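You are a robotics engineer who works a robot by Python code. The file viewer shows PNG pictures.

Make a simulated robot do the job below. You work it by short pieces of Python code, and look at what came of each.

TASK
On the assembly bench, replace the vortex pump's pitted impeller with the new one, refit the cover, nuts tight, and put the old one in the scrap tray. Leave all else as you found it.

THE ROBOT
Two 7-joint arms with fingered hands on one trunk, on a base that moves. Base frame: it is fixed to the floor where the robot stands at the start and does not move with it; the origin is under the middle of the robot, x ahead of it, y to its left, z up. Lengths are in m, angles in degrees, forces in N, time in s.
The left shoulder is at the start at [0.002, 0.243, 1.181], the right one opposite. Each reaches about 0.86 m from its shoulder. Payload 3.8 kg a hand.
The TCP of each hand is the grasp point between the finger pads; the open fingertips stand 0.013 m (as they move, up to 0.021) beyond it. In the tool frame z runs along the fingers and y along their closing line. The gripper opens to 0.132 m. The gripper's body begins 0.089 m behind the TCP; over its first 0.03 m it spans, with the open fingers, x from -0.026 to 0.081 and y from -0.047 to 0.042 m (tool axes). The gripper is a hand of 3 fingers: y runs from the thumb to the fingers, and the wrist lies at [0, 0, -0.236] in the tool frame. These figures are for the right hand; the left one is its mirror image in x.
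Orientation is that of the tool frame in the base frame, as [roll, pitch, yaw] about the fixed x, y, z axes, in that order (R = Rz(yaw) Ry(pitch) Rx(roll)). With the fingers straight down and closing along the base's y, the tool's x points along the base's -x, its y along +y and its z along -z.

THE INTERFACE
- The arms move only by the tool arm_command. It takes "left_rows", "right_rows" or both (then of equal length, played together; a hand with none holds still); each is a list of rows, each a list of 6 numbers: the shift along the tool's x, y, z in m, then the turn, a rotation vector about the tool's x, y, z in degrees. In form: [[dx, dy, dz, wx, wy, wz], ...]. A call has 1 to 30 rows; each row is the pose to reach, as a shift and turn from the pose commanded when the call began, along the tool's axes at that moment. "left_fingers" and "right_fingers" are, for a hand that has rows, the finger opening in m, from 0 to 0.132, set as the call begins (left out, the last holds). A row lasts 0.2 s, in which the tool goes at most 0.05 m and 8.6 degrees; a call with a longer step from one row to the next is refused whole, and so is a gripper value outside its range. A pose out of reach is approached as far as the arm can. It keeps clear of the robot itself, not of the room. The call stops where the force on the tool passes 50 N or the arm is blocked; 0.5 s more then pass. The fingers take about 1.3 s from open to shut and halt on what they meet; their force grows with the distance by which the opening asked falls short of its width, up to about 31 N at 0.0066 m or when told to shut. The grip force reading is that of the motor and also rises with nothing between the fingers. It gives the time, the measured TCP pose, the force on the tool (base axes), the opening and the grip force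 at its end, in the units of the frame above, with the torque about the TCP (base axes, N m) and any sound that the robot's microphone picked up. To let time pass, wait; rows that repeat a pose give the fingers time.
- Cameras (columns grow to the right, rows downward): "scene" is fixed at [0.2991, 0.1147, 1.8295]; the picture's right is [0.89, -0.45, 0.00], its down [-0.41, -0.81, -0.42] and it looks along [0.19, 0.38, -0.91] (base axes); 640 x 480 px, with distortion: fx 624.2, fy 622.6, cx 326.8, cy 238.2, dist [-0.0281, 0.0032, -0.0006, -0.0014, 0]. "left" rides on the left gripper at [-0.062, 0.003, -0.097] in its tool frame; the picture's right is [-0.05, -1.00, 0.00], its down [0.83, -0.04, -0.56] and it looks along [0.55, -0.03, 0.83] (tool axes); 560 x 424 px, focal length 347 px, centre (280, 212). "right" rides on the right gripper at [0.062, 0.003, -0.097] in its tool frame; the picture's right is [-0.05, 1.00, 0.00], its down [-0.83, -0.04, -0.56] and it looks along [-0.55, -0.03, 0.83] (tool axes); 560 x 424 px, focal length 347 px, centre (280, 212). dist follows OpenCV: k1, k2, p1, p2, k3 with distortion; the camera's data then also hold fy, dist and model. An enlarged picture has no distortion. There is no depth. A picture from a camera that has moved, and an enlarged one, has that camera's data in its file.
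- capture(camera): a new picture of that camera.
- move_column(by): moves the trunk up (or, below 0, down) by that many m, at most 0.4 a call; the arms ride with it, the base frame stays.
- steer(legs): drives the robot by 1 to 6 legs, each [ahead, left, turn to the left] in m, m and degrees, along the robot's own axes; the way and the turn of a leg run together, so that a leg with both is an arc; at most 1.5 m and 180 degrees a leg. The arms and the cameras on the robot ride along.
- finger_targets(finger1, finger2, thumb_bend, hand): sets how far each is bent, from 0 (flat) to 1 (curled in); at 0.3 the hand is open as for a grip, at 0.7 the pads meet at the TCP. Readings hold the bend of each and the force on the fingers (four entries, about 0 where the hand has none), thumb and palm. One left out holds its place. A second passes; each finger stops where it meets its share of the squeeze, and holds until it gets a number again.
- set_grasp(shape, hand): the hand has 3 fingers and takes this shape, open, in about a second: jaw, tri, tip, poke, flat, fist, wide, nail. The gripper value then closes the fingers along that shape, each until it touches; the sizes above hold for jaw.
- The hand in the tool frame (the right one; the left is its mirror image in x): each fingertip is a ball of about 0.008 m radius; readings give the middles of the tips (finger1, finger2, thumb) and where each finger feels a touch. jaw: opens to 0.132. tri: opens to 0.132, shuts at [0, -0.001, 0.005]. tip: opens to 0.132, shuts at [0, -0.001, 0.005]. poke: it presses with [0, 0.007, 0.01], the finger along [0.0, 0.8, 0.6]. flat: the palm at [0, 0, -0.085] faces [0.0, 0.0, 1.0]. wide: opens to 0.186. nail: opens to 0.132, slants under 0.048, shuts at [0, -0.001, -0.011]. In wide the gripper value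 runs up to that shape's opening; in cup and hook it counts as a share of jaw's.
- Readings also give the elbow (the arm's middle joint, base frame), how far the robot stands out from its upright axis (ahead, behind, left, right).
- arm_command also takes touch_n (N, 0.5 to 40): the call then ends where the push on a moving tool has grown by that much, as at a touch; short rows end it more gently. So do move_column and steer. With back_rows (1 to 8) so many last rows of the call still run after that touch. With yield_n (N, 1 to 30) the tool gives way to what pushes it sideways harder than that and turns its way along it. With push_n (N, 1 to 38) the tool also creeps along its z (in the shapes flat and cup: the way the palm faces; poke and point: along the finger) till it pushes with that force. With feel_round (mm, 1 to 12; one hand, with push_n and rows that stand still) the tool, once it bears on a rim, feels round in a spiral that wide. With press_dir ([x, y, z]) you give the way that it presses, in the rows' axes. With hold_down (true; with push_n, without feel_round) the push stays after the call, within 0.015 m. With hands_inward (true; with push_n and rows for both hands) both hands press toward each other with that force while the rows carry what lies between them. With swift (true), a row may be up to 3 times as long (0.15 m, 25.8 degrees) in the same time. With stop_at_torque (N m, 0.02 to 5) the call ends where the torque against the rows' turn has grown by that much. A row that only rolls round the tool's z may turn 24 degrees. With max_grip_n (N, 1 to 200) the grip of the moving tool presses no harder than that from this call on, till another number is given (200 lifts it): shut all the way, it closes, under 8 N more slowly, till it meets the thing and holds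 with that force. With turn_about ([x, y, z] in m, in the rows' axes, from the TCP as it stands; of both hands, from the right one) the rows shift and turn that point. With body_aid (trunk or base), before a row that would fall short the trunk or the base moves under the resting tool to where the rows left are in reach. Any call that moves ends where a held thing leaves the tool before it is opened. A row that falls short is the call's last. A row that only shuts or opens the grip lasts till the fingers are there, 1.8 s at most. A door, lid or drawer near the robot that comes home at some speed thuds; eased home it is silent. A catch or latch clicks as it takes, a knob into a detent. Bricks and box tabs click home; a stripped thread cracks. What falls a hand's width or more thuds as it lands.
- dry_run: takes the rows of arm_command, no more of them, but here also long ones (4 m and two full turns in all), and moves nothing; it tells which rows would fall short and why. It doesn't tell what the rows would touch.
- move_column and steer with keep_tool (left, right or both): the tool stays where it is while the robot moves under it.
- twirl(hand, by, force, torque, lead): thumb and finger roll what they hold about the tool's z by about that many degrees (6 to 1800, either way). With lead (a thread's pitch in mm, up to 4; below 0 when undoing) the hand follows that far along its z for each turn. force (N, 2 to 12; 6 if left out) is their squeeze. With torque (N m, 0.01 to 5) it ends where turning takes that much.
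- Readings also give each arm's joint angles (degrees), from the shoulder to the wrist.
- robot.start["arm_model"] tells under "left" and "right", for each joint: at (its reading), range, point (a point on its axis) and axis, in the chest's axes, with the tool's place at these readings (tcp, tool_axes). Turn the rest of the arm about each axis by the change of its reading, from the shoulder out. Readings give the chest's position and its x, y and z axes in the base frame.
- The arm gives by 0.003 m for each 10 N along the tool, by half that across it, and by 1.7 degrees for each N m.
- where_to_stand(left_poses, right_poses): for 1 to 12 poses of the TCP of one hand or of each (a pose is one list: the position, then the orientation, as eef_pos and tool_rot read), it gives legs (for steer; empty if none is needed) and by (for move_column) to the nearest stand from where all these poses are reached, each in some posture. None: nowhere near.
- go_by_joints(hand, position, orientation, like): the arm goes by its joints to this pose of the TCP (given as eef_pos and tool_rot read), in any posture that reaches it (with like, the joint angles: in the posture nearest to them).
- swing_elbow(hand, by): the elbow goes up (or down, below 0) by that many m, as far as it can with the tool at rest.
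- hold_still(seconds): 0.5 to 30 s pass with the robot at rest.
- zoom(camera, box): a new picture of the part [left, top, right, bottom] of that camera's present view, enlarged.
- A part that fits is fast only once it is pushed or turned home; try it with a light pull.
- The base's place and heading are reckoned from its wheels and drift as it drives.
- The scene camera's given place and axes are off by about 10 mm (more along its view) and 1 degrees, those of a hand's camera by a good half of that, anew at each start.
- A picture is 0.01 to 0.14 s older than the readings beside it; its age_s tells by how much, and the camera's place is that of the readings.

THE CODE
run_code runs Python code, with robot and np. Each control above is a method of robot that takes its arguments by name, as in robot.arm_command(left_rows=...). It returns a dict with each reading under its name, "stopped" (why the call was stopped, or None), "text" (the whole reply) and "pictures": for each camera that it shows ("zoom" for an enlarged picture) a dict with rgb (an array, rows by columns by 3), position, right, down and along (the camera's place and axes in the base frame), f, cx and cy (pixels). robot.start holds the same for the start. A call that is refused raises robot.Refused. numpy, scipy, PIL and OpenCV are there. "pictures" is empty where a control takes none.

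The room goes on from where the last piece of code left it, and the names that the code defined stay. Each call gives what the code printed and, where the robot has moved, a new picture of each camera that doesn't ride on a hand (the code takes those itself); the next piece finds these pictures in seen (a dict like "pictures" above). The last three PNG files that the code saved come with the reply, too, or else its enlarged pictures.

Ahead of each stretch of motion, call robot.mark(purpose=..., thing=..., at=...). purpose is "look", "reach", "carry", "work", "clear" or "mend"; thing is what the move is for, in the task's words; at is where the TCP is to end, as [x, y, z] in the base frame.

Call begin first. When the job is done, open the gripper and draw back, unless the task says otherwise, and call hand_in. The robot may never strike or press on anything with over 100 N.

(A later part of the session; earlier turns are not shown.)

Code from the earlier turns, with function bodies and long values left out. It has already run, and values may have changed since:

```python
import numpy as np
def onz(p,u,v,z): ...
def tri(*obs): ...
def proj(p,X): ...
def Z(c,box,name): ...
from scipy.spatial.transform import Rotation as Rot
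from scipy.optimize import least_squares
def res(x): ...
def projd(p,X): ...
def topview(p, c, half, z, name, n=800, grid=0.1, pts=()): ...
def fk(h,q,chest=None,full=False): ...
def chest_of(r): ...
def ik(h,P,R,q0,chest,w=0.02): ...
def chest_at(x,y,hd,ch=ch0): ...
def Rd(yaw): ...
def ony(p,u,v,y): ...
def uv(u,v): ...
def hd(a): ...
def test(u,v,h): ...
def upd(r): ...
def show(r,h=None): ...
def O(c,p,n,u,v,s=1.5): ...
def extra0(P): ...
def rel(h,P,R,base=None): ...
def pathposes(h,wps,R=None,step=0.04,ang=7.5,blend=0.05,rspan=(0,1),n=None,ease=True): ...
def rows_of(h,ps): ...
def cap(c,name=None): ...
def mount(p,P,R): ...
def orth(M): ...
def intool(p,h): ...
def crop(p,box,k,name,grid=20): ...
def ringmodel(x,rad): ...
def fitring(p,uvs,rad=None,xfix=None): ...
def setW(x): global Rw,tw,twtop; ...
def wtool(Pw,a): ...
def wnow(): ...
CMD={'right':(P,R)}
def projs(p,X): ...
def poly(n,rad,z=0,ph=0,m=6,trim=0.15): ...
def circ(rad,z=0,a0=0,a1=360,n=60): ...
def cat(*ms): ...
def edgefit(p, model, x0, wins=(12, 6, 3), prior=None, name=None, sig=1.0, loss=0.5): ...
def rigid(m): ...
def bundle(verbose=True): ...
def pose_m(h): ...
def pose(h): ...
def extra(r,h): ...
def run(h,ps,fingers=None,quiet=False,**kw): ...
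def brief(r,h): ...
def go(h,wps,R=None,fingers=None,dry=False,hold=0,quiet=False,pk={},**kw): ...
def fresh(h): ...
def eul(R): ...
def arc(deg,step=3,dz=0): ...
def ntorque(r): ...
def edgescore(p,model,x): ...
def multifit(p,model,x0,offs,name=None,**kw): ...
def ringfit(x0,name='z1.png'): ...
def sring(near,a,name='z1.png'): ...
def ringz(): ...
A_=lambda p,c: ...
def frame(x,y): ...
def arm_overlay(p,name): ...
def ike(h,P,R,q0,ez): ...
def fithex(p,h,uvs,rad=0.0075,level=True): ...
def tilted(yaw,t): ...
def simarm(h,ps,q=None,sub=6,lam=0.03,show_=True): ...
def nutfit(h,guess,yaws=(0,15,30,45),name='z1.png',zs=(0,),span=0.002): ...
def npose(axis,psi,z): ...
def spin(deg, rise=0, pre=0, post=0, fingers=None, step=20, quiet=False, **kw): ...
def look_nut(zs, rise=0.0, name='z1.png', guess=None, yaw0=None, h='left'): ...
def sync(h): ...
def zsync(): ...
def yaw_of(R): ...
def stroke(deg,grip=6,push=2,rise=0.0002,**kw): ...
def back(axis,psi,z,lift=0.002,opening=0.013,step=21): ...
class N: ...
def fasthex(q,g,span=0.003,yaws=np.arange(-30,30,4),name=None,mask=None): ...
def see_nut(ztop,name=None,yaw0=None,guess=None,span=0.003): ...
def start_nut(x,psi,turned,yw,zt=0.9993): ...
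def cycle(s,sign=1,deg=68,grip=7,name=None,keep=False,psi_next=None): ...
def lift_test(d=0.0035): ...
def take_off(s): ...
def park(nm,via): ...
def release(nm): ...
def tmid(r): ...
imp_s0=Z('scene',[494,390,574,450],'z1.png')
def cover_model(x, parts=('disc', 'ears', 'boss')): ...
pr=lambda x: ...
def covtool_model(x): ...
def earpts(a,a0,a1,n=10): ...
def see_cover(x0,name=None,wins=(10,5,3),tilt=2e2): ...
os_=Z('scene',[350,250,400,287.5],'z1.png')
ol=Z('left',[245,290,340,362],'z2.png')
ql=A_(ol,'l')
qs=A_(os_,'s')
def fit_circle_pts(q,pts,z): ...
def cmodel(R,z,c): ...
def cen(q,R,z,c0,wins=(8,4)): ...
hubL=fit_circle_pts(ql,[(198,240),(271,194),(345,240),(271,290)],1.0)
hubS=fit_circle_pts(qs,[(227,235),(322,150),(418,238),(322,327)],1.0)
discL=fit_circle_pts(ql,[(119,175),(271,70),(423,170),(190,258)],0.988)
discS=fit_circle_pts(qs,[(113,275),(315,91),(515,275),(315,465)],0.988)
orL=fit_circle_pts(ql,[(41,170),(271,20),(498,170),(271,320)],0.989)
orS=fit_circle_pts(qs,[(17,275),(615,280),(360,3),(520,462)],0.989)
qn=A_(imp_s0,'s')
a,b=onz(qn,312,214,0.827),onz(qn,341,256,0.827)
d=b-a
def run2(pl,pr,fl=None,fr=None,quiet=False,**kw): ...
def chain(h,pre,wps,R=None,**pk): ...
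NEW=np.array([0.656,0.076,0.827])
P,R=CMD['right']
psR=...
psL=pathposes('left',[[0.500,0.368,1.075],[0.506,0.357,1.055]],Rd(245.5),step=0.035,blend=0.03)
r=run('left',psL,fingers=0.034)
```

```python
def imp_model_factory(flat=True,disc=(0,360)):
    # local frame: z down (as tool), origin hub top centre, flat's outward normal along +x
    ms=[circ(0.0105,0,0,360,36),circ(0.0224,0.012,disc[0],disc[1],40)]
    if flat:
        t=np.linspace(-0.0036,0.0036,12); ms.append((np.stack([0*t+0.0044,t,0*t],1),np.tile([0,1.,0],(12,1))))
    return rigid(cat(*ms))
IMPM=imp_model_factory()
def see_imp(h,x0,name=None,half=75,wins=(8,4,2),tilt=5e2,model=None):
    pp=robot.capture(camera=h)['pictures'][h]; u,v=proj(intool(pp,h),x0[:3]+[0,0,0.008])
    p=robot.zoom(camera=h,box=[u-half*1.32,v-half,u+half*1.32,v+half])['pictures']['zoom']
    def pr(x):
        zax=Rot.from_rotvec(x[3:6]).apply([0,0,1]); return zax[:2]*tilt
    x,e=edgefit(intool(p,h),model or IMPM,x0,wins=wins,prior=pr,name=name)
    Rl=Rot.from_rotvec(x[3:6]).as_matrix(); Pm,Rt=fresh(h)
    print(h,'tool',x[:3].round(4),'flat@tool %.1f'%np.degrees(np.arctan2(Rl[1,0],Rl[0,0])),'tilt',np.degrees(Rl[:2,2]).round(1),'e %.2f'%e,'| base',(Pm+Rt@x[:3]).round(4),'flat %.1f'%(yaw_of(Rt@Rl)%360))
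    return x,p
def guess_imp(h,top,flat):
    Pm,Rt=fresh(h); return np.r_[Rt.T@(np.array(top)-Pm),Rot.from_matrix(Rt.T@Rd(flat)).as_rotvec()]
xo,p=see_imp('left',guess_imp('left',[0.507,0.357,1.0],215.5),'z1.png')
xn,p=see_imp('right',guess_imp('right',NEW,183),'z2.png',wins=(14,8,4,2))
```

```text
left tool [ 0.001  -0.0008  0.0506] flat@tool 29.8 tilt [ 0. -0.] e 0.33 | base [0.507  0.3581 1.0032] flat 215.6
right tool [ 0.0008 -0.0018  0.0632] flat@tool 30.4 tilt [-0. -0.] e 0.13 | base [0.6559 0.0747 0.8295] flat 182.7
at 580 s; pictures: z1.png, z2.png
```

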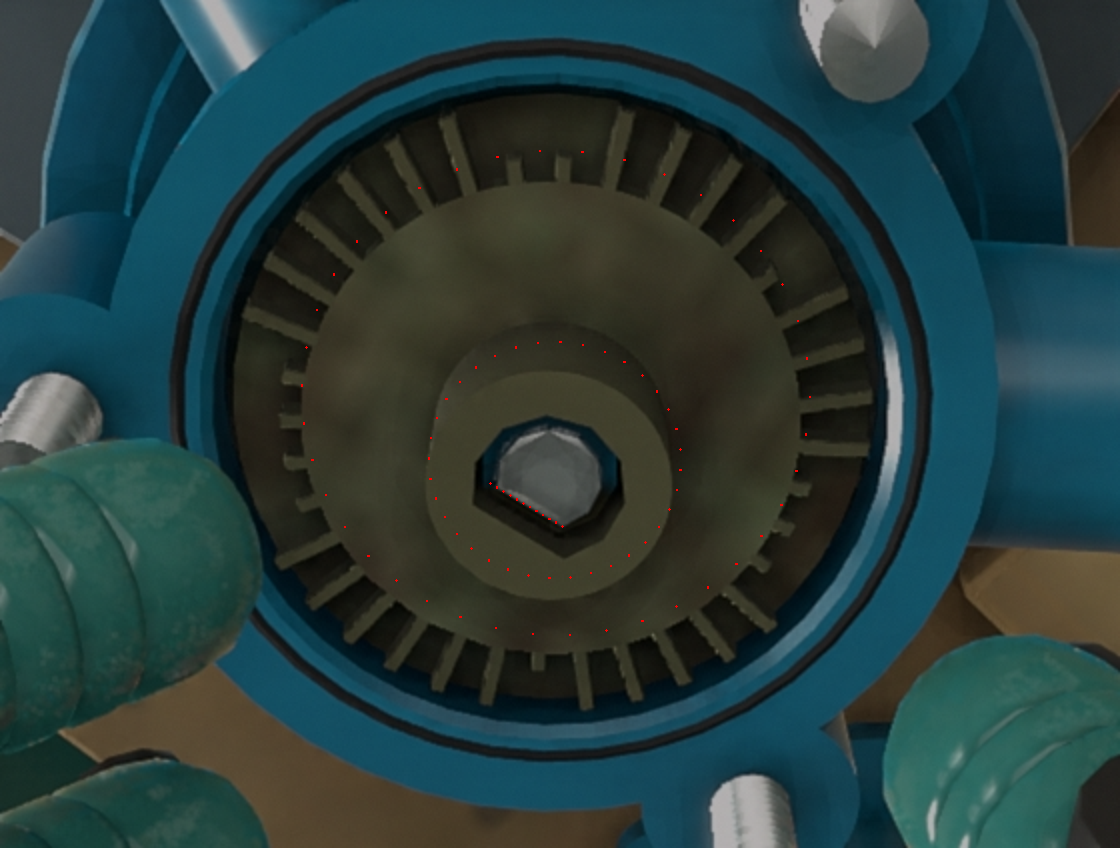

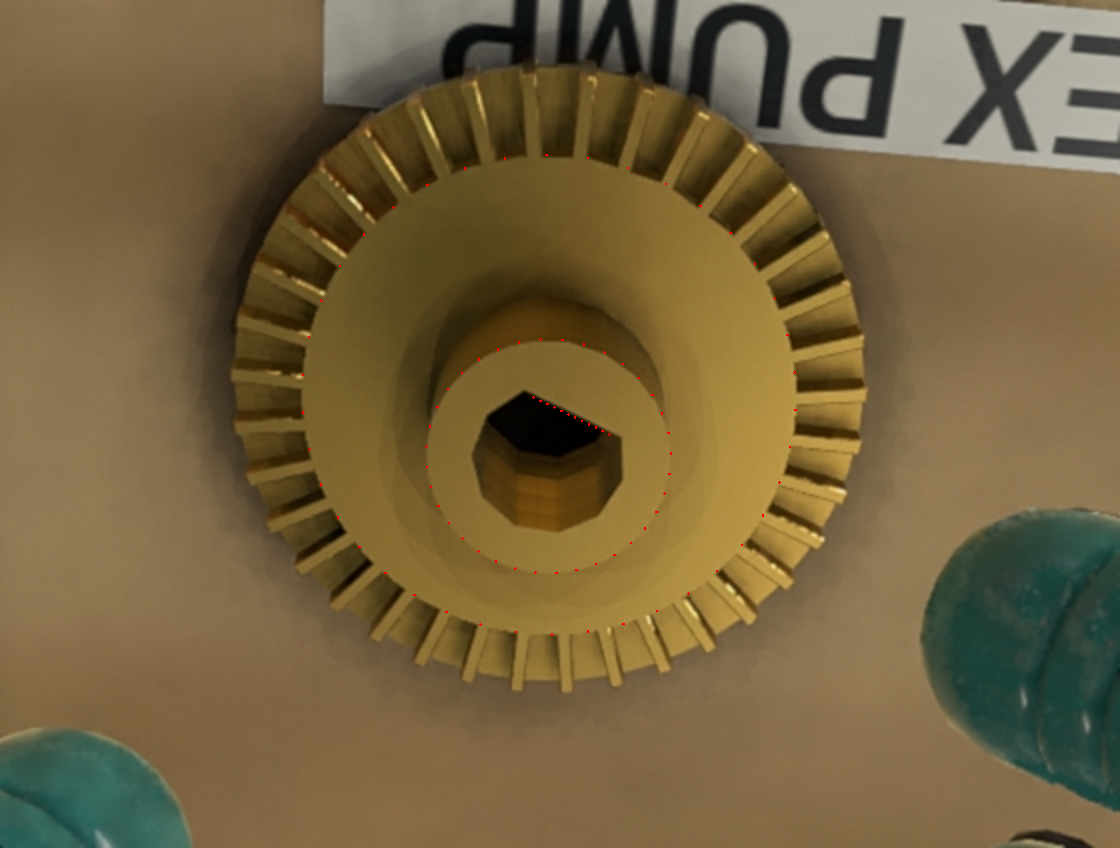

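```python
g=guess_imp('left',[0.507,0.357,1.0],215.5); g[0]+=0.001
xo,p=see_imp('left',g,'z1.png',wins=(16,10,6,3,2)); OLD_REF=p; print(fresh('left')[0],pose_m('left')[0],CMD['left'][0])
```

```text
left tool [ 0.0039 -0.0003  0.0519] flat@tool 30.5 tilt [-0.1 -0.1] e 0.21 | base [0.5054 0.3557 1.0019] flat 214.9
[0.5069 0.359  1.0538] [0.5066 0.3582 1.053 ] [0.506 0.357 1.055]
at 580 s; pictures: z1.png
```

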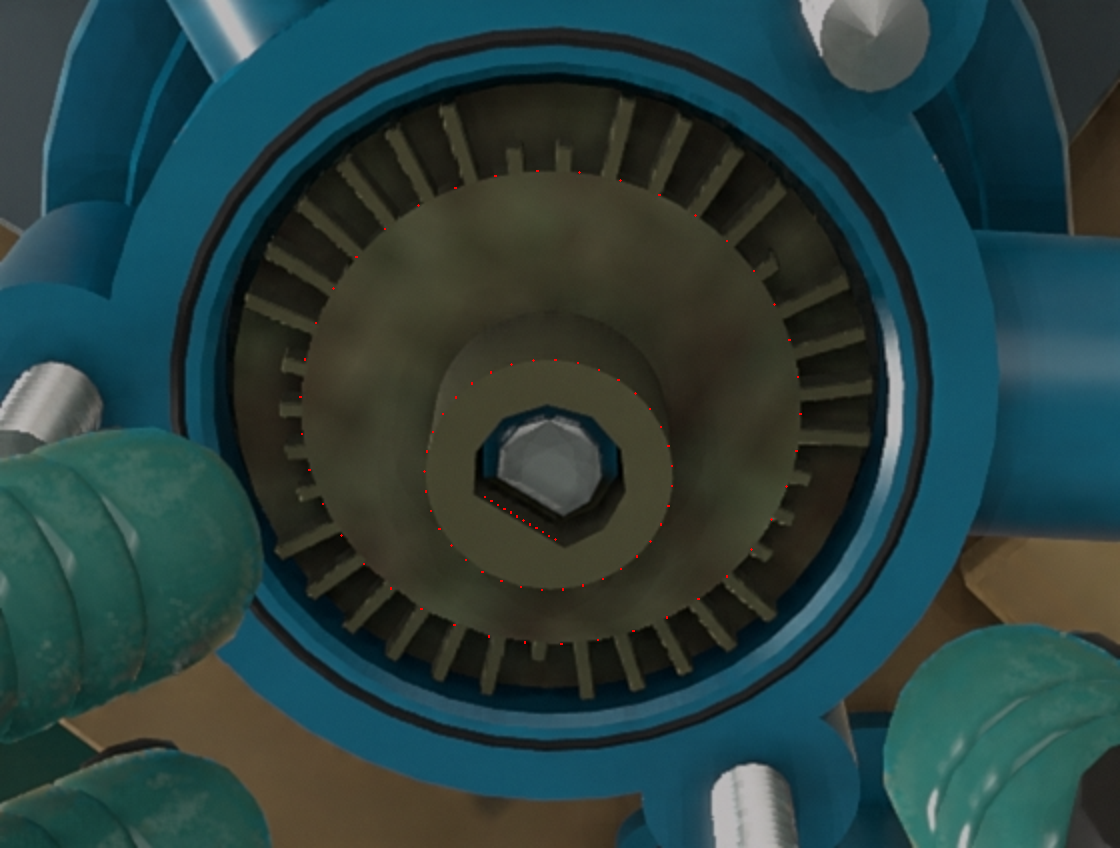

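```python
P,R=CMD['left']; Pm,Rt=fresh('left'); d=Rt@(xo[:3]-np.array([0.0005,0.002,0.0]))
print(d)
r=go('left',[P+d*[1,1,0.45],P+d+[0,0,0.0005]],R,fingers=0.032,pk=dict(step=0.006,blend=0.01,ease=False),touch_n=2.5); print(r['left_fingertips'],r.get('left_touch'))
IMP2=imp_model_factory(disc=(110,200))
cap('left','l1.png')
```

```text
[ 0.0005 -0.0037 -0.0519]
stopped: stopped in row 9 (left hand): the force on the tool changed by as much as was asked; the commanded pose now lies on the row's line, as far along as the tool got | t 582.7
 pos [0.5085, 0.3544, 1.0054] rot [179.6, 0.3, -114.4] F [-0.5, 0.3, 2.4] T [0.03, 0.0, -0.03] w 0.0314 gf 0.1 ff [1.4, 0.7, 0.1, 0.1, 0.3, 0.1] q [93.0, 67.8, -72.0, 118.9, -80.5, 88.3, 23.5]
[[-0.0123, 0.0244, 0.006], [0.0125, 0.0242, 0.0058], [-0.0002, -0.0247, 0.0034]] [[-0.0095, 0.0238, 0.015], [0.0138, 0.0232, 0.0148], [0.0049, -0.0277, 0.014]]
at 583 s; pictures: scene, l1.png
```

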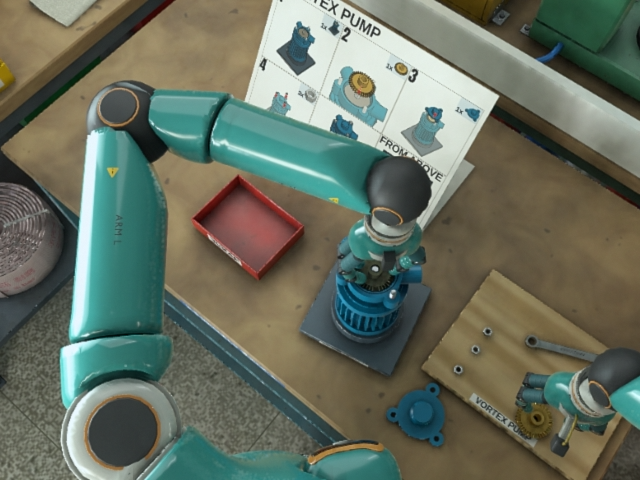

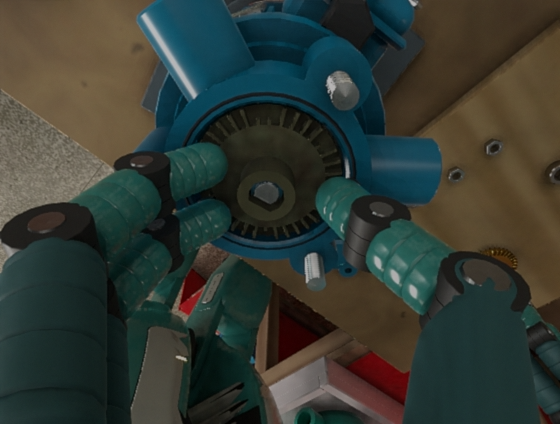

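```python
g=guess_imp('left',[0.5054,0.3557,1.0019],215.0)
IMP2=rigid(cat(circ(0.0105,0,0,360,36),circ(0.0224,0.012,100,200,20),circ(0.0224,0.012,-70,20,20),(np.stack([0*np.zeros(12)+0.0046,np.linspace(-0.0036,0.0036,12),np.zeros(12)],1),np.tile([0,1.,0],(12,1)))))
xo,p=see_imp('left',g,'z1.png',wins=(16,10,6,3,2),model=IMP2,half=95); print(fresh('left')[0])
```

```text
left tool [0.0007 0.0032 0.0044] flat@tool 30.2 tilt [-0.1 -0.1] e 0.18 | base [0.5057 0.3551 1.0016] flat 215.4
[0.5089 0.3544 1.006 ]
at 583 s; pictures: z1.png
```

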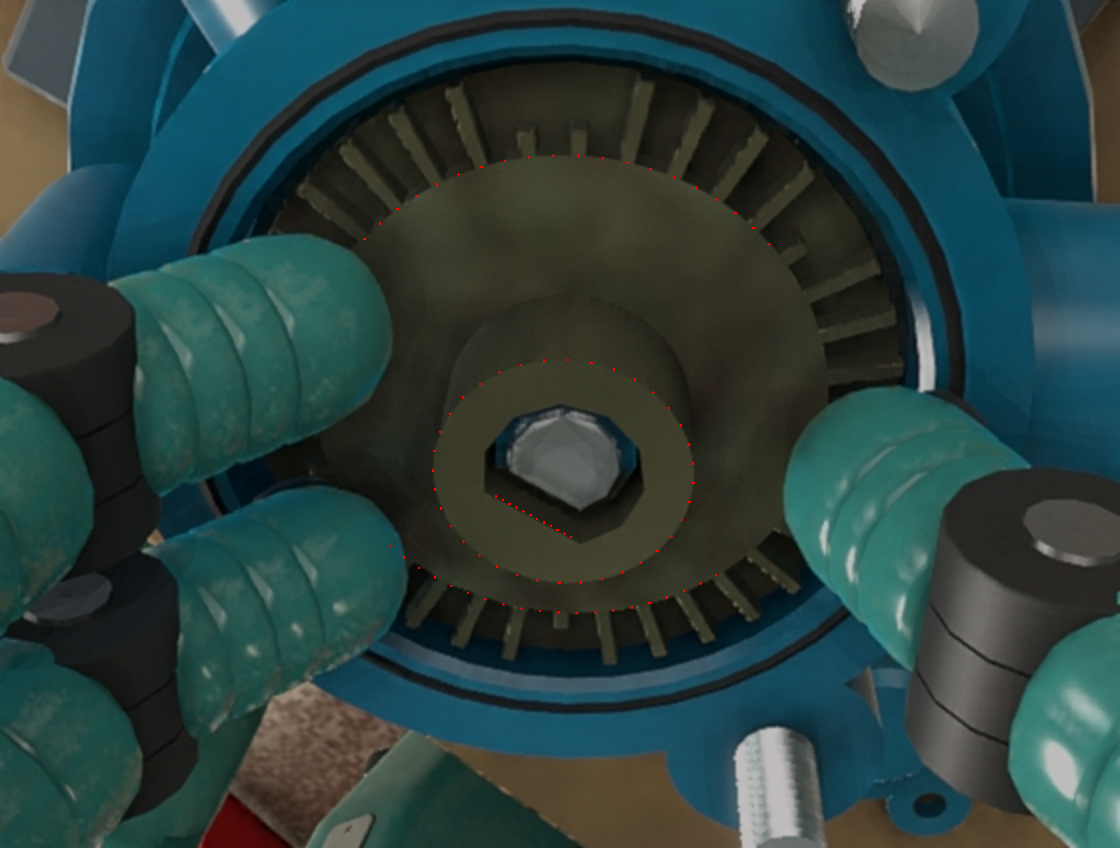

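```python
P,R=CMD['left']; P2=P+R@np.array([0.0003,0.001,0.0006])
r=run('left',[(P2,R)]*5,fingers=0.0,max_grip_n=8); print(r['left_fingertips'],r.get('left_touch'))
xo,p=see_imp('left',xo-[0.0003,0.001,0.0006,0,0,0],'z1.png',wins=(10,6,3,2),model=IMP2,half=95)
```

```text
stopped: None | t 584.2
 pos [0.5067, 0.3539, 1.005] rot [179.8, 0.5, -114.4] F [-0.3, -0.5, 3.6] T [0.08, 0.01, 0.04] w 0.0133 gf 7.8 ff [7.2, 2.8, 0.1, 0.1, 8.4, 0.1] q [92.9, 68.1, -71.9, 119.2, -80.6, 88.2, 23.6]
  > left_mean force [-0.81, 0.21, 3.23]
[[-0.0125, 0.013, 0.0045], [0.0122, 0.012, 0.0037], [-0.0004, -0.0156, 0.004]] [[-0.0097, 0.0109, 0.0092], [0.0064, 0.0077, 0.0037], [-0.0001, -0.0115, 0.0056]]
left tool [0.0006 0.0019 0.0041] flat@tool 30.3 tilt [-0. -0.] e 0.24 | base [0.5057 0.3542 1.0009] flat 215.3
at 584 s; pictures: scene, z1.png
```

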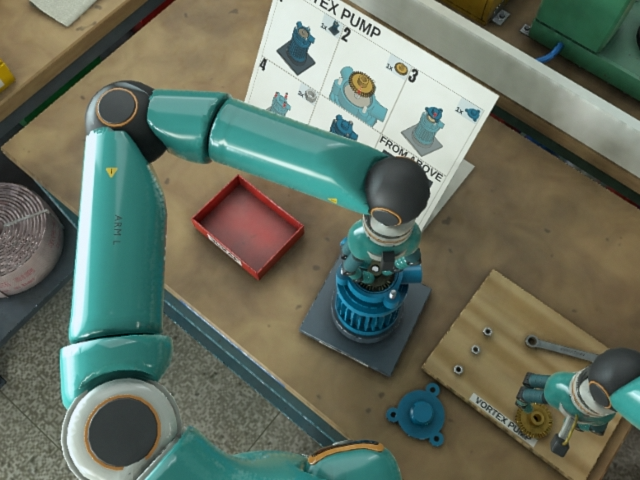

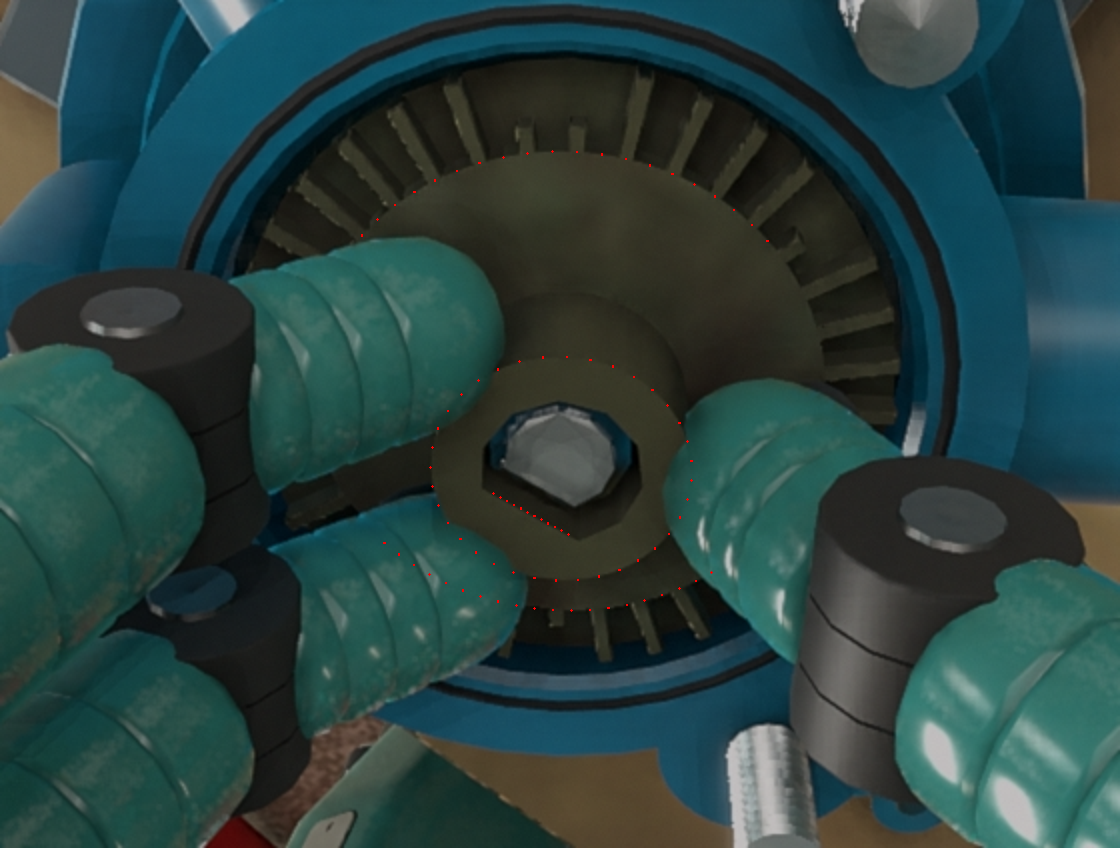

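```python
P,R=CMD['left']; OLD_SEAT=fresh('left'),xo.copy()
robot.mark(purpose='work',thing='old impeller',at=list(map(float,P+[0,0,0.025])))
r=go('left',[P+[0,0,0.012]],R,pk=dict(step=0.003,ease=False),touch_n=12); print(r['left_fingertips'],r.get('left_touch'))
xo,p=see_imp('left',xo,'z1.png',wins=(10,6,3,2),model=IMP2,half=95,tilt=50)
```

```text
stopped: None | t 585.6
 pos [0.5058, 0.3549, 1.0169] rot [179.7, 0.3, -114.4] F [1.0, -0.9, -1.9] T [0.0, -0.03, 0.0] w 0.0126 gf 7.9 ff [5.1, 2.8, 0.0, 0.0, 7.1, 0.0] q [93.9, 68.5, -71.1, 119.0, -79.2, 89.2, 23.3]
[[-0.0125, 0.013, 0.0045], [0.0124, 0.0122, 0.0049], [-0.0004, -0.0156, 0.004]] [[-0.0083, 0.0087, 0.0056], [0.006, 0.0072, 0.0049], [-0.0004, -0.009, 0.004]]
left tool [0.0006 0.0022 0.0044] flat@tool 31.6 tilt [-0.1 -1. ] e 0.26 | base [0.5043 0.3561 1.012 ] flat 214.0
at 586 s; pictures: scene, z1.png
```

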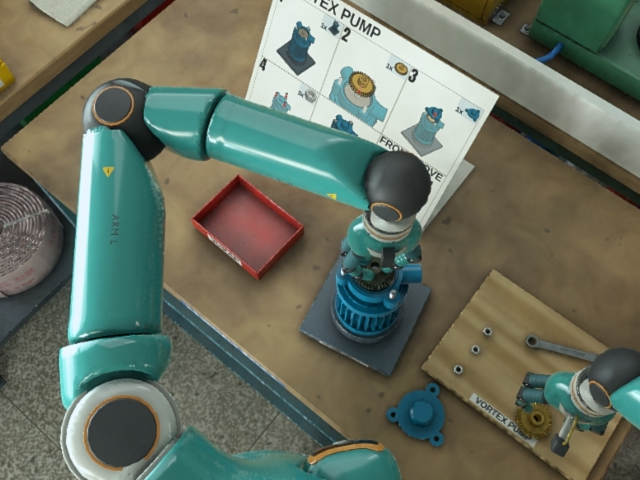

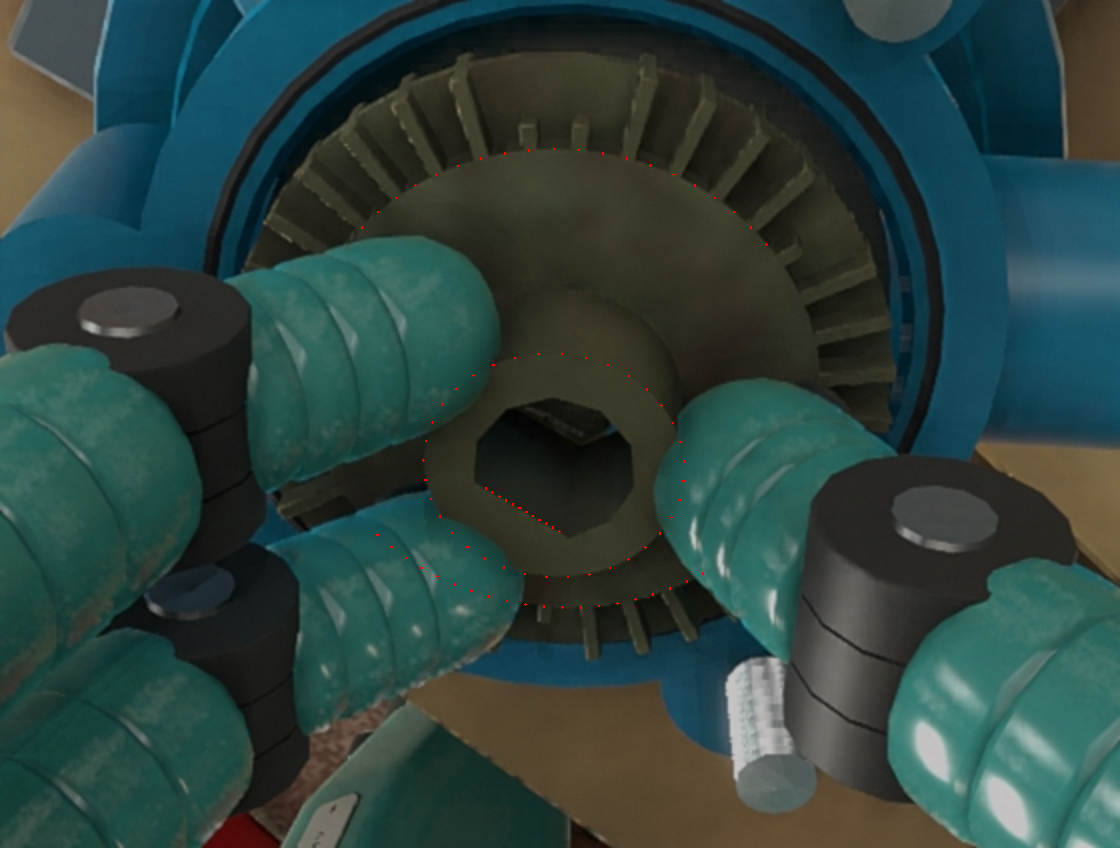

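```python
P,R=CMD['left']; OSP=np.array([0.402,0.455,0.838])
ps=chain('left',[(P+[0,0,0.005],R),(P+[0,0,0.014],R),(P+[0,0,0.027],R)],[P+[0,0,0.05],[0.402,0.455,1.05],OSP],Rd(290),step=0.033,blend=0.05,rspan=(0.05,0.6))
print(len(ps),robot.dry_run(left_rows=rows_of('left',ps))['text']); o=simarm('left',ps,show_=False); print(o[-1].round())
for p_,R_ in ps: print(p_,round(yaw_of(R_)%360))
```

```text
16 every row is in reach
left fingertips at the last pose, as now bent (base frame): [[0.386, 0.463, 0.833], [0.396, 0.441, 0.833], [0.418, 0.462, 0.834]]
[  70.   86.  -84.  126. -102.   65.   55.]
[0.5054 0.3534 1.0218] 245
[0.5054 0.3534 1.0308] 245
[0.5054 0.3534 1.0438] 245
[0.5049 0.354  1.0578] 245
[0.4835 0.375  1.0627] 252
[0.4612 0.3969 1.0596] 259
[0.439  0.4187 1.056 ] 266
[0.4178 0.4395 1.0469] 273
[0.4044 0.4527 1.0227] 280
[0.402  0.455  0.9917] 287
[0.402  0.455  0.9603] 290
[0.402  0.455  0.9289] 290
[0.402  0.455  0.8976] 290
[0.402  0.455  0.8662] 290
[0.402  0.455  0.8458] 290
[0.402 0.455 0.838] 290
at 586 s; pictures: scene
```

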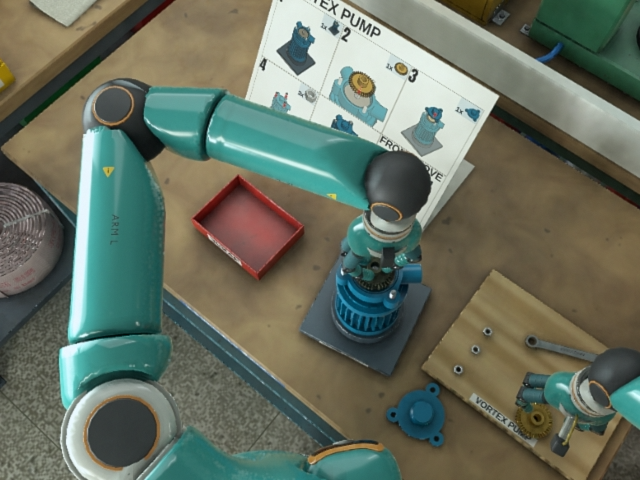

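```python
robot.mark(purpose='carry',thing='old impeller',at=[0.402,0.455,0.819])
r=run('left',ps); print(r.get('left_touch'),r['left_elbow'])
if r['stopped'] is None:
    P,R=CMD['left']
    r=go('left',[P+[0,0,-0.026]],R,pk=dict(step=0.004,ease=False),touch_n=2.8); print(r['left_fingertips'],r.get('left_touch'))
xo,p=see_imp('left',xo,'z1.png',wins=(10,6,3,2),model=IMP2,half=95,tilt=50)
sh_s=Z('scene',[340,240,410,292.5],'z2.png')
```

```text
stopped: None | t 589.2
 pos [0.4024, 0.455, 0.8373] rot [179.9, 0.4, -70.0] F [0.6, 0.2, -1.3] T [-0.01, 0.02, 0.0] w 0.0123 gf 8.1 ff [5.5, 2.8, 0.1, 0.0, 6.9, 0.0] q [68.5, 85.7, -82.3, 126.5, -102.3, 66.0, 55.7]
[[-0.0081, 0.0101, 0.0048], [0.0065, 0.0079, 0.0056], [-0.0002, -0.009, 0.0039]] [0.1692, 0.5873, 1.2014]
stopped: stopped in row 6 (left hand): the force on the tool changed by as much as was asked; the commanded pose now lies on the row's line, as far along as the tool got | t 591.0
 pos [0.4027, 0.4564, 0.8218] rot [179.9, 0.5, -70.0] F [0.2, 0.2, 0.8] T [0.01, 0.03, 0.01] w 0.0124 gf 8.3 ff [6.1, 2.9, 0.0, 0.0, 7.6, 0.1] q [67.6, 83.7, -84.6, 124.6, -104.3, 64.2, 56.0]
[[-0.0119, 0.0132, 0.0053], [0.0124, 0.0122, 0.0049], [0.0008, -0.0145, 0.0038]] [[-0.0079, 0.0085, 0.0058], [0.0064, 0.0083, 0.0056], [-0.001, -0.0088, 0.0047]]
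left tool [0.0005 0.0022 0.0041] flat@tool 31.8 tilt [-0.4 -0.4] e 0.23 | base [0.3999 0.4559 0.8186] flat 258.2
at 591 s; pictures: scene, z1.png, z2.png
```

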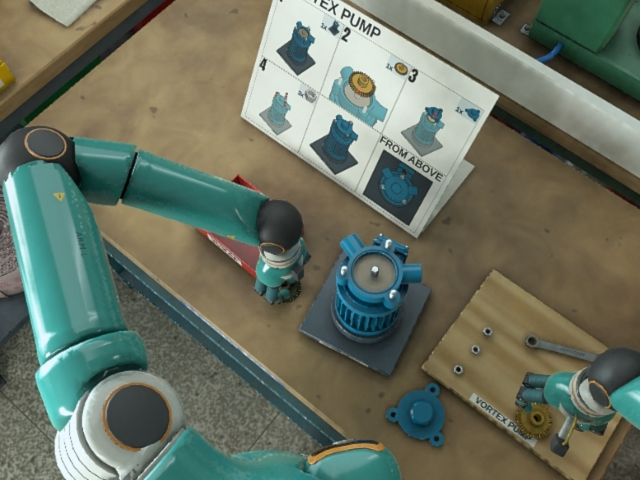

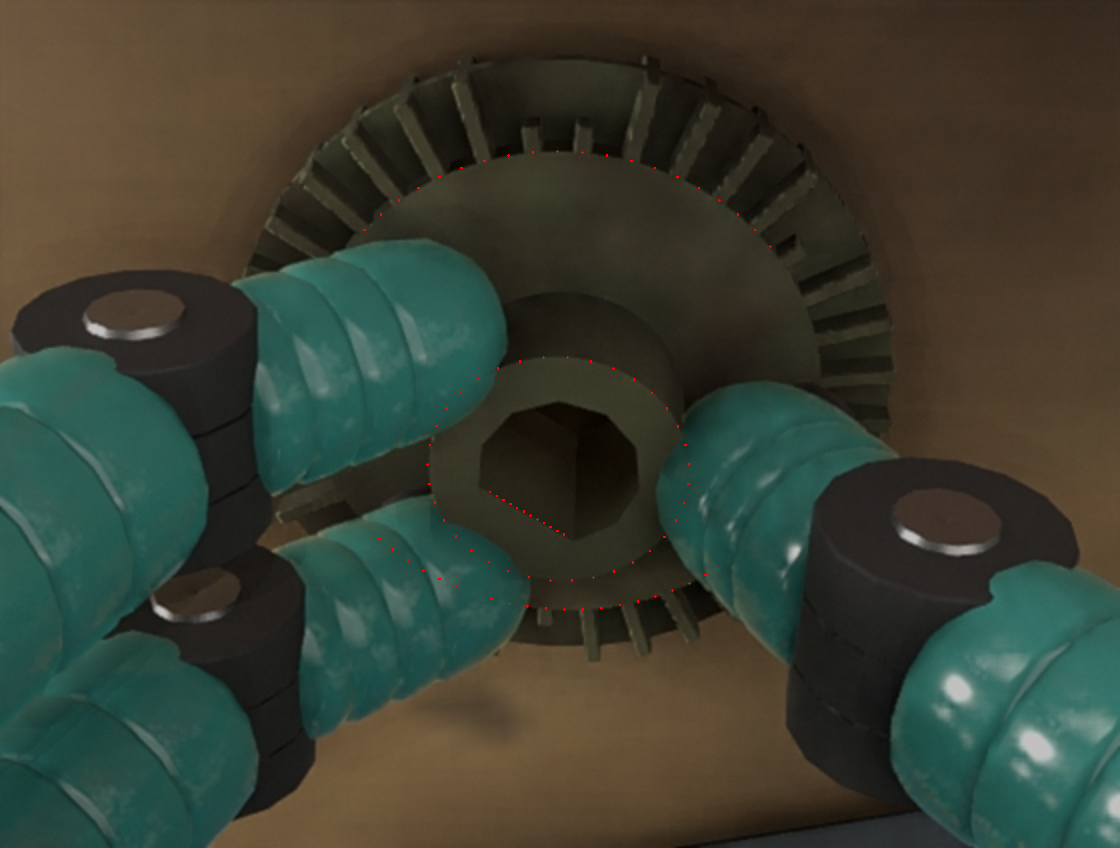

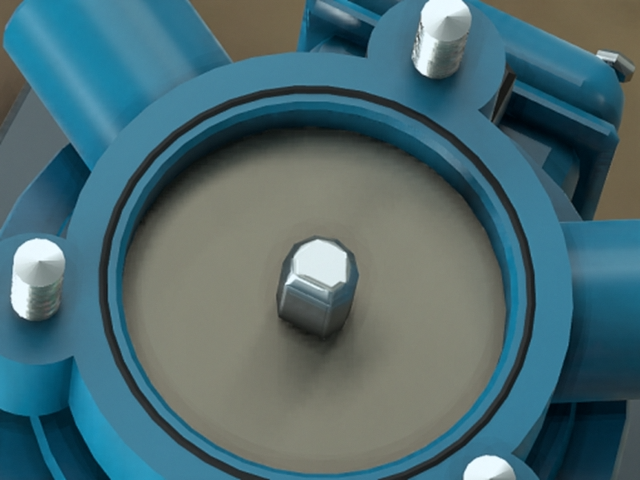

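```python
P,R=CMD['left']; OLD_PARK=np.array([0.3999,0.4559,0.8186]); OLD_PARK_CMD=(P.copy(),R.copy())
ps=chain('left',[(P,R)]*2+[(P+[0,0,0.006],R)],[P+[0,0,0.12],[0.425,0.510,1.075]],Rd(290),step=0.04,blend=0.06)
robot.mark(purpose='clear',thing='old impeller',at=[0.425,0.51,1.075])
r=run('left',ps,fingers=0.036)
xn,p=see_imp('right',guess_imp('right',[0.6559,0.0747,0.8295],182.7),None,wins=(14,8,4,2))
P,R=CMD['right']; Pm,Rt=fresh('right'); d=Rt@(xn[:3]-np.array([-0.0003,0.002,0.0])); print(d)
robot.mark(purpose='reach',thing='new impeller',at=list(map(float,P+d+[0,0,0.003])))
r=go('right',[P+d*[1,1,0.45],P+d+[0,0,0.012]],R,fingers=0.032,pk=dict(step=0.016,blend=0.01))
xn,p=see_imp('right',guess_imp('right',[0.6559,0.0747,0.8295],182.7),'z1.png',wins=(14,8,4,2),half=90)
cap('left','l1.png')
```

```text
stopped: None | t 594.6
 pos [0.4259, 0.5108, 1.0763] rot [-179.9, 0.2, -70.1] F [-0.6, 0.4, 0.3] T [-0.01, 0.03, 0.04] w 0.0363 gf 0.1 ff [0.0, 0.0, 0.0, 0.0, 0.0, 0.0] q [90.8, 95.5, -68.4, 114.3, -71.8, 93.5, 37.2]
right tool [ 0.0005 -0.0018  0.063 ] flat@tool 30.6 tilt [-0. -0.] e 0.11 | base [0.6559 0.0747 0.8295] flat 182.4
[ 0.0013 -0.0035 -0.063 ]
stopped: None | t 596.3
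 pos [0.6588, 0.0732, 0.8419] rot [179.9, -0.1, -147.0] F [-0.4, 0.1, 0.1] T [-0.01, -0.01, 0.0] w 0.0321 gf 0.0 ff [0.0, 0.0, 0.1, 0.0, 0.0, 0.1] q [112.7, 44.2, -126.0, 106.7, 101.9, -42.3, -27.2]
right tool [0.0006 0.0018 0.0117] flat@tool 30.2 tilt [-0.  -0.1] e 0.21 | base [0.6555 0.0752 0.8286] flat 182.8
at 596 s; pictures: scene, z1.png, l1.png
```

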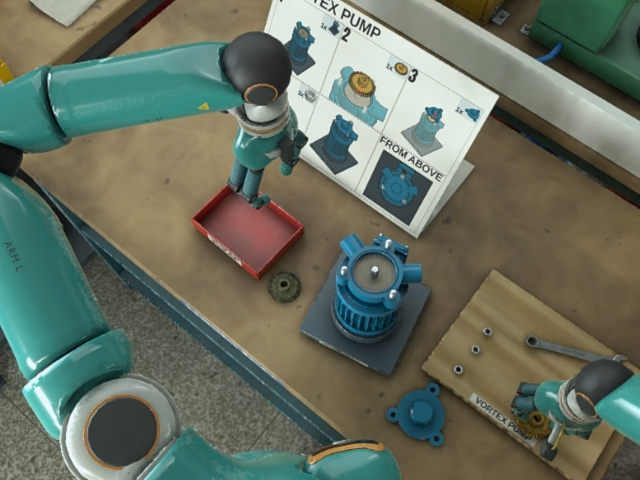

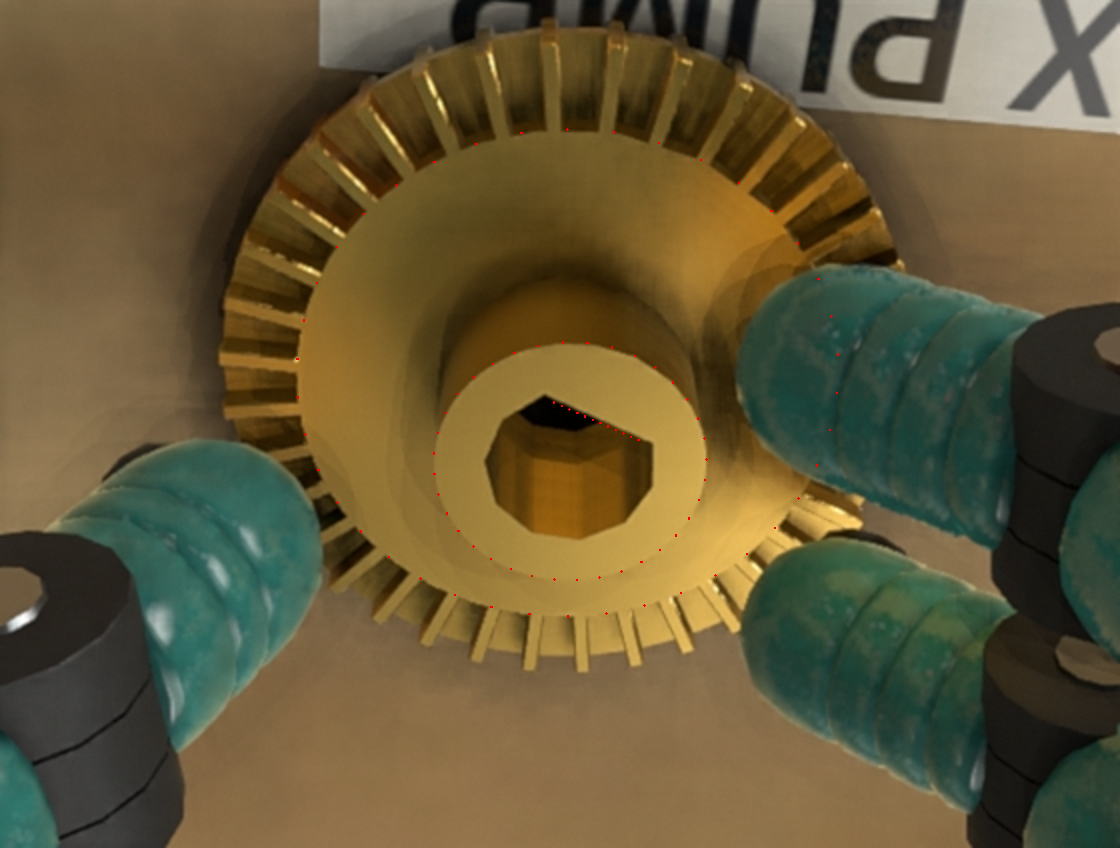

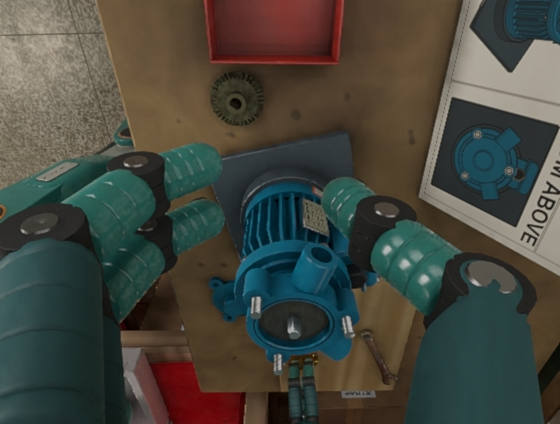

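```python
P,R=CMD['right']; d=R@(xn[:3]-np.array([0.0,0.002,0.0]))
r=go('right',[P+d],R,pk=dict(step=0.003,ease=False),touch_n=2.5); print(r['right_fingertips'],r.get('right_touch'))
P,R=CMD['right']; P2=P+R@np.array([0,0,0.0005])
r=run('right',[(P2,R)]*5,fingers=0.0,max_grip_n=8); print(r['right_fingertips'],r.get('right_touch'))
IMP3=rigid(cat(circ(0.0105,0,0,360,36),circ(0.0224,0.012,-90,10,20),circ(0.0224,0.012,120,200,16),(np.stack([np.zeros(12)+0.0046,np.linspace(-0.0036,0.0036,12),np.zeros(12)],1),np.tile([0,1.,0],(12,1)))))
xn,p=see_imp('right',guess_imp('right',[0.6555,0.0752,0.8286],182.7),'z1.png',wins=(14,8,4,2),half=95,model=IMP3)
```

```text
stopped: stopped in row 4 (right hand): the force on the tool changed by as much as was asked; the commanded pose now lies on the row's line, as far along as the tool got | t 597.7
 pos [0.6588, 0.0716, 0.8328] rot [179.8, 0.0, -147.0] F [-0.5, -0.6, -0.6] T [0.02, 0.0, 0.0] w 0.0321 gf 0.1 ff [0.1, 0.1, 0.0, 0.1, 0.0, 0.0] q [111.9, 43.7, -126.1, 106.5, 100.8, -41.7, -26.5]
[[0.0126, 0.0231, 0.0043], [-0.0117, 0.0236, 0.0055], [-0.0008, -0.0244, 0.0047]] None
stopped: None | t 600.1
 pos [0.6573, 0.0708, 0.8332] rot [179.9, -0.1, -147.0] F [-0.4, -0.2, 1.8] T [0.04, 0.01, 0.01] w 0.014 gf 7.7 ff [4.4, 2.6, 0.1, 0.0, 6.2, 0.0] q [111.9, 43.7, -126.2, 106.6, 100.7, -41.6, -26.3]
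  > right_mean force [0.21, 0.52, 1.49]
[[0.0121, 0.0143, 0.0055], [-0.0127, 0.0135, 0.0049], [0.0002, -0.0158, 0.0036]] [[0.009, 0.0118, 0.0073], [-0.0077, 0.0084, 0.0048], [-0.0003, -0.0093, 0.0051]]
right tool [-0.0005  0.0022  0.0066] flat@tool -0.9 tilt [ 0. -0.] e 0.39 | base [0.6564 0.0745 0.8262] flat 213.9
at 600 s; pictures: scene, z1.png
```

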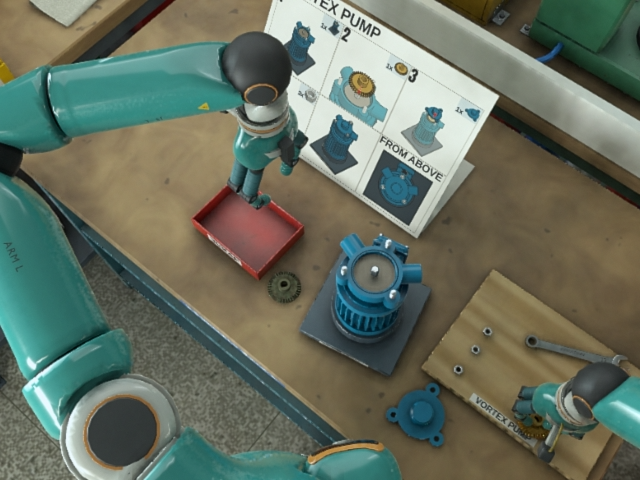

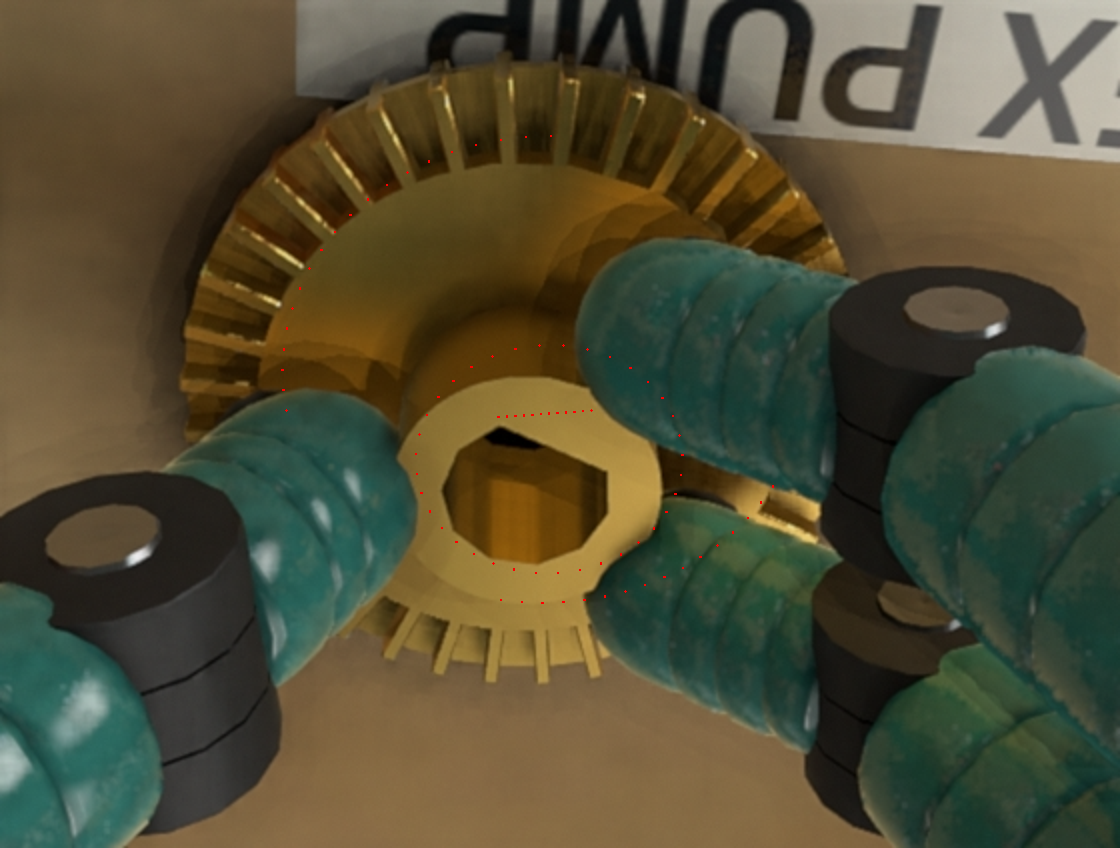

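```python
def bore(z=0,Rb=0.00655):
    a=np.radians(np.r_[np.linspace(45,315,9),405]); V=np.stack([Rb*np.cos(a),Rb*np.sin(a),z+0*a],1); P=[];T=[]
    for i in range(9):
        for t in np.linspace(0.15,0.85,10 if i==8 else 4): P.append(V[i]*(1-t)+V[i+1]*t); T.append((V[i+1]-V[i])/np.linalg.norm(V[i+1]-V[i]))
    return np.array(P),np.array(T)
IMP3=rigid(cat(circ(0.0105,0,-110,110,24),circ(0.0224,0.012,-95,5,24),bore()))
def see_imp(h,x0,name=None,half=95,wins=(10,5,3),tilt=5e2,model=None,span=0.003,p=None):
    if p is None:
        pp=robot.capture(camera=h)['pictures'][h]; u,v=proj(intool(pp,h),x0[:3]+[0,0,0.008])
        p=robot.zoom(camera=h,box=[u-half*1.32,v-half,u+half*1.32,v+half])['pictures']['zoom']
    def pr(x):
        zax=Rot.from_rotvec(x[3:6]).apply([0,0,1]); return zax[:2]*tilt
    offs=[np.r_[a,b,0,0,0,0] for a in(-span,-span/2,0,span/2,span) for b in(-span/2,0,span/2)]
    x,e=multifit(intool(p,h),model or IMP3,x0,offs,wins=wins,prior=pr,name=name)
    Rl=Rot.from_rotvec(x[3:6]).as_matrix(); Pm,Rt=fresh(h)
    print(h,'tool',x[:3].round(4),'flat@tool %.1f'%np.degrees(np.arctan2(Rl[1,0],Rl[0,0])),'tilt',np.degrees(Rl[:2,2]).round(1),'e %.2f'%e,'| base',(Pm+Rt@x[:3]).round(4),'flat %.1f'%(yaw_of(Rt@Rl)%360))
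    return x,p
xn,p=see_imp('right',np.r_[0,0.001,0.004,0,0,np.radians(30)],'z1.png')
```

```text
right tool [-0.0013  0.0003  0.0036] flat@tool 29.9 tilt [-0. -0.] e 0.17 | base [0.6581 0.0733 0.8292] flat 183.1
at 600 s; pictures: z1.png
```

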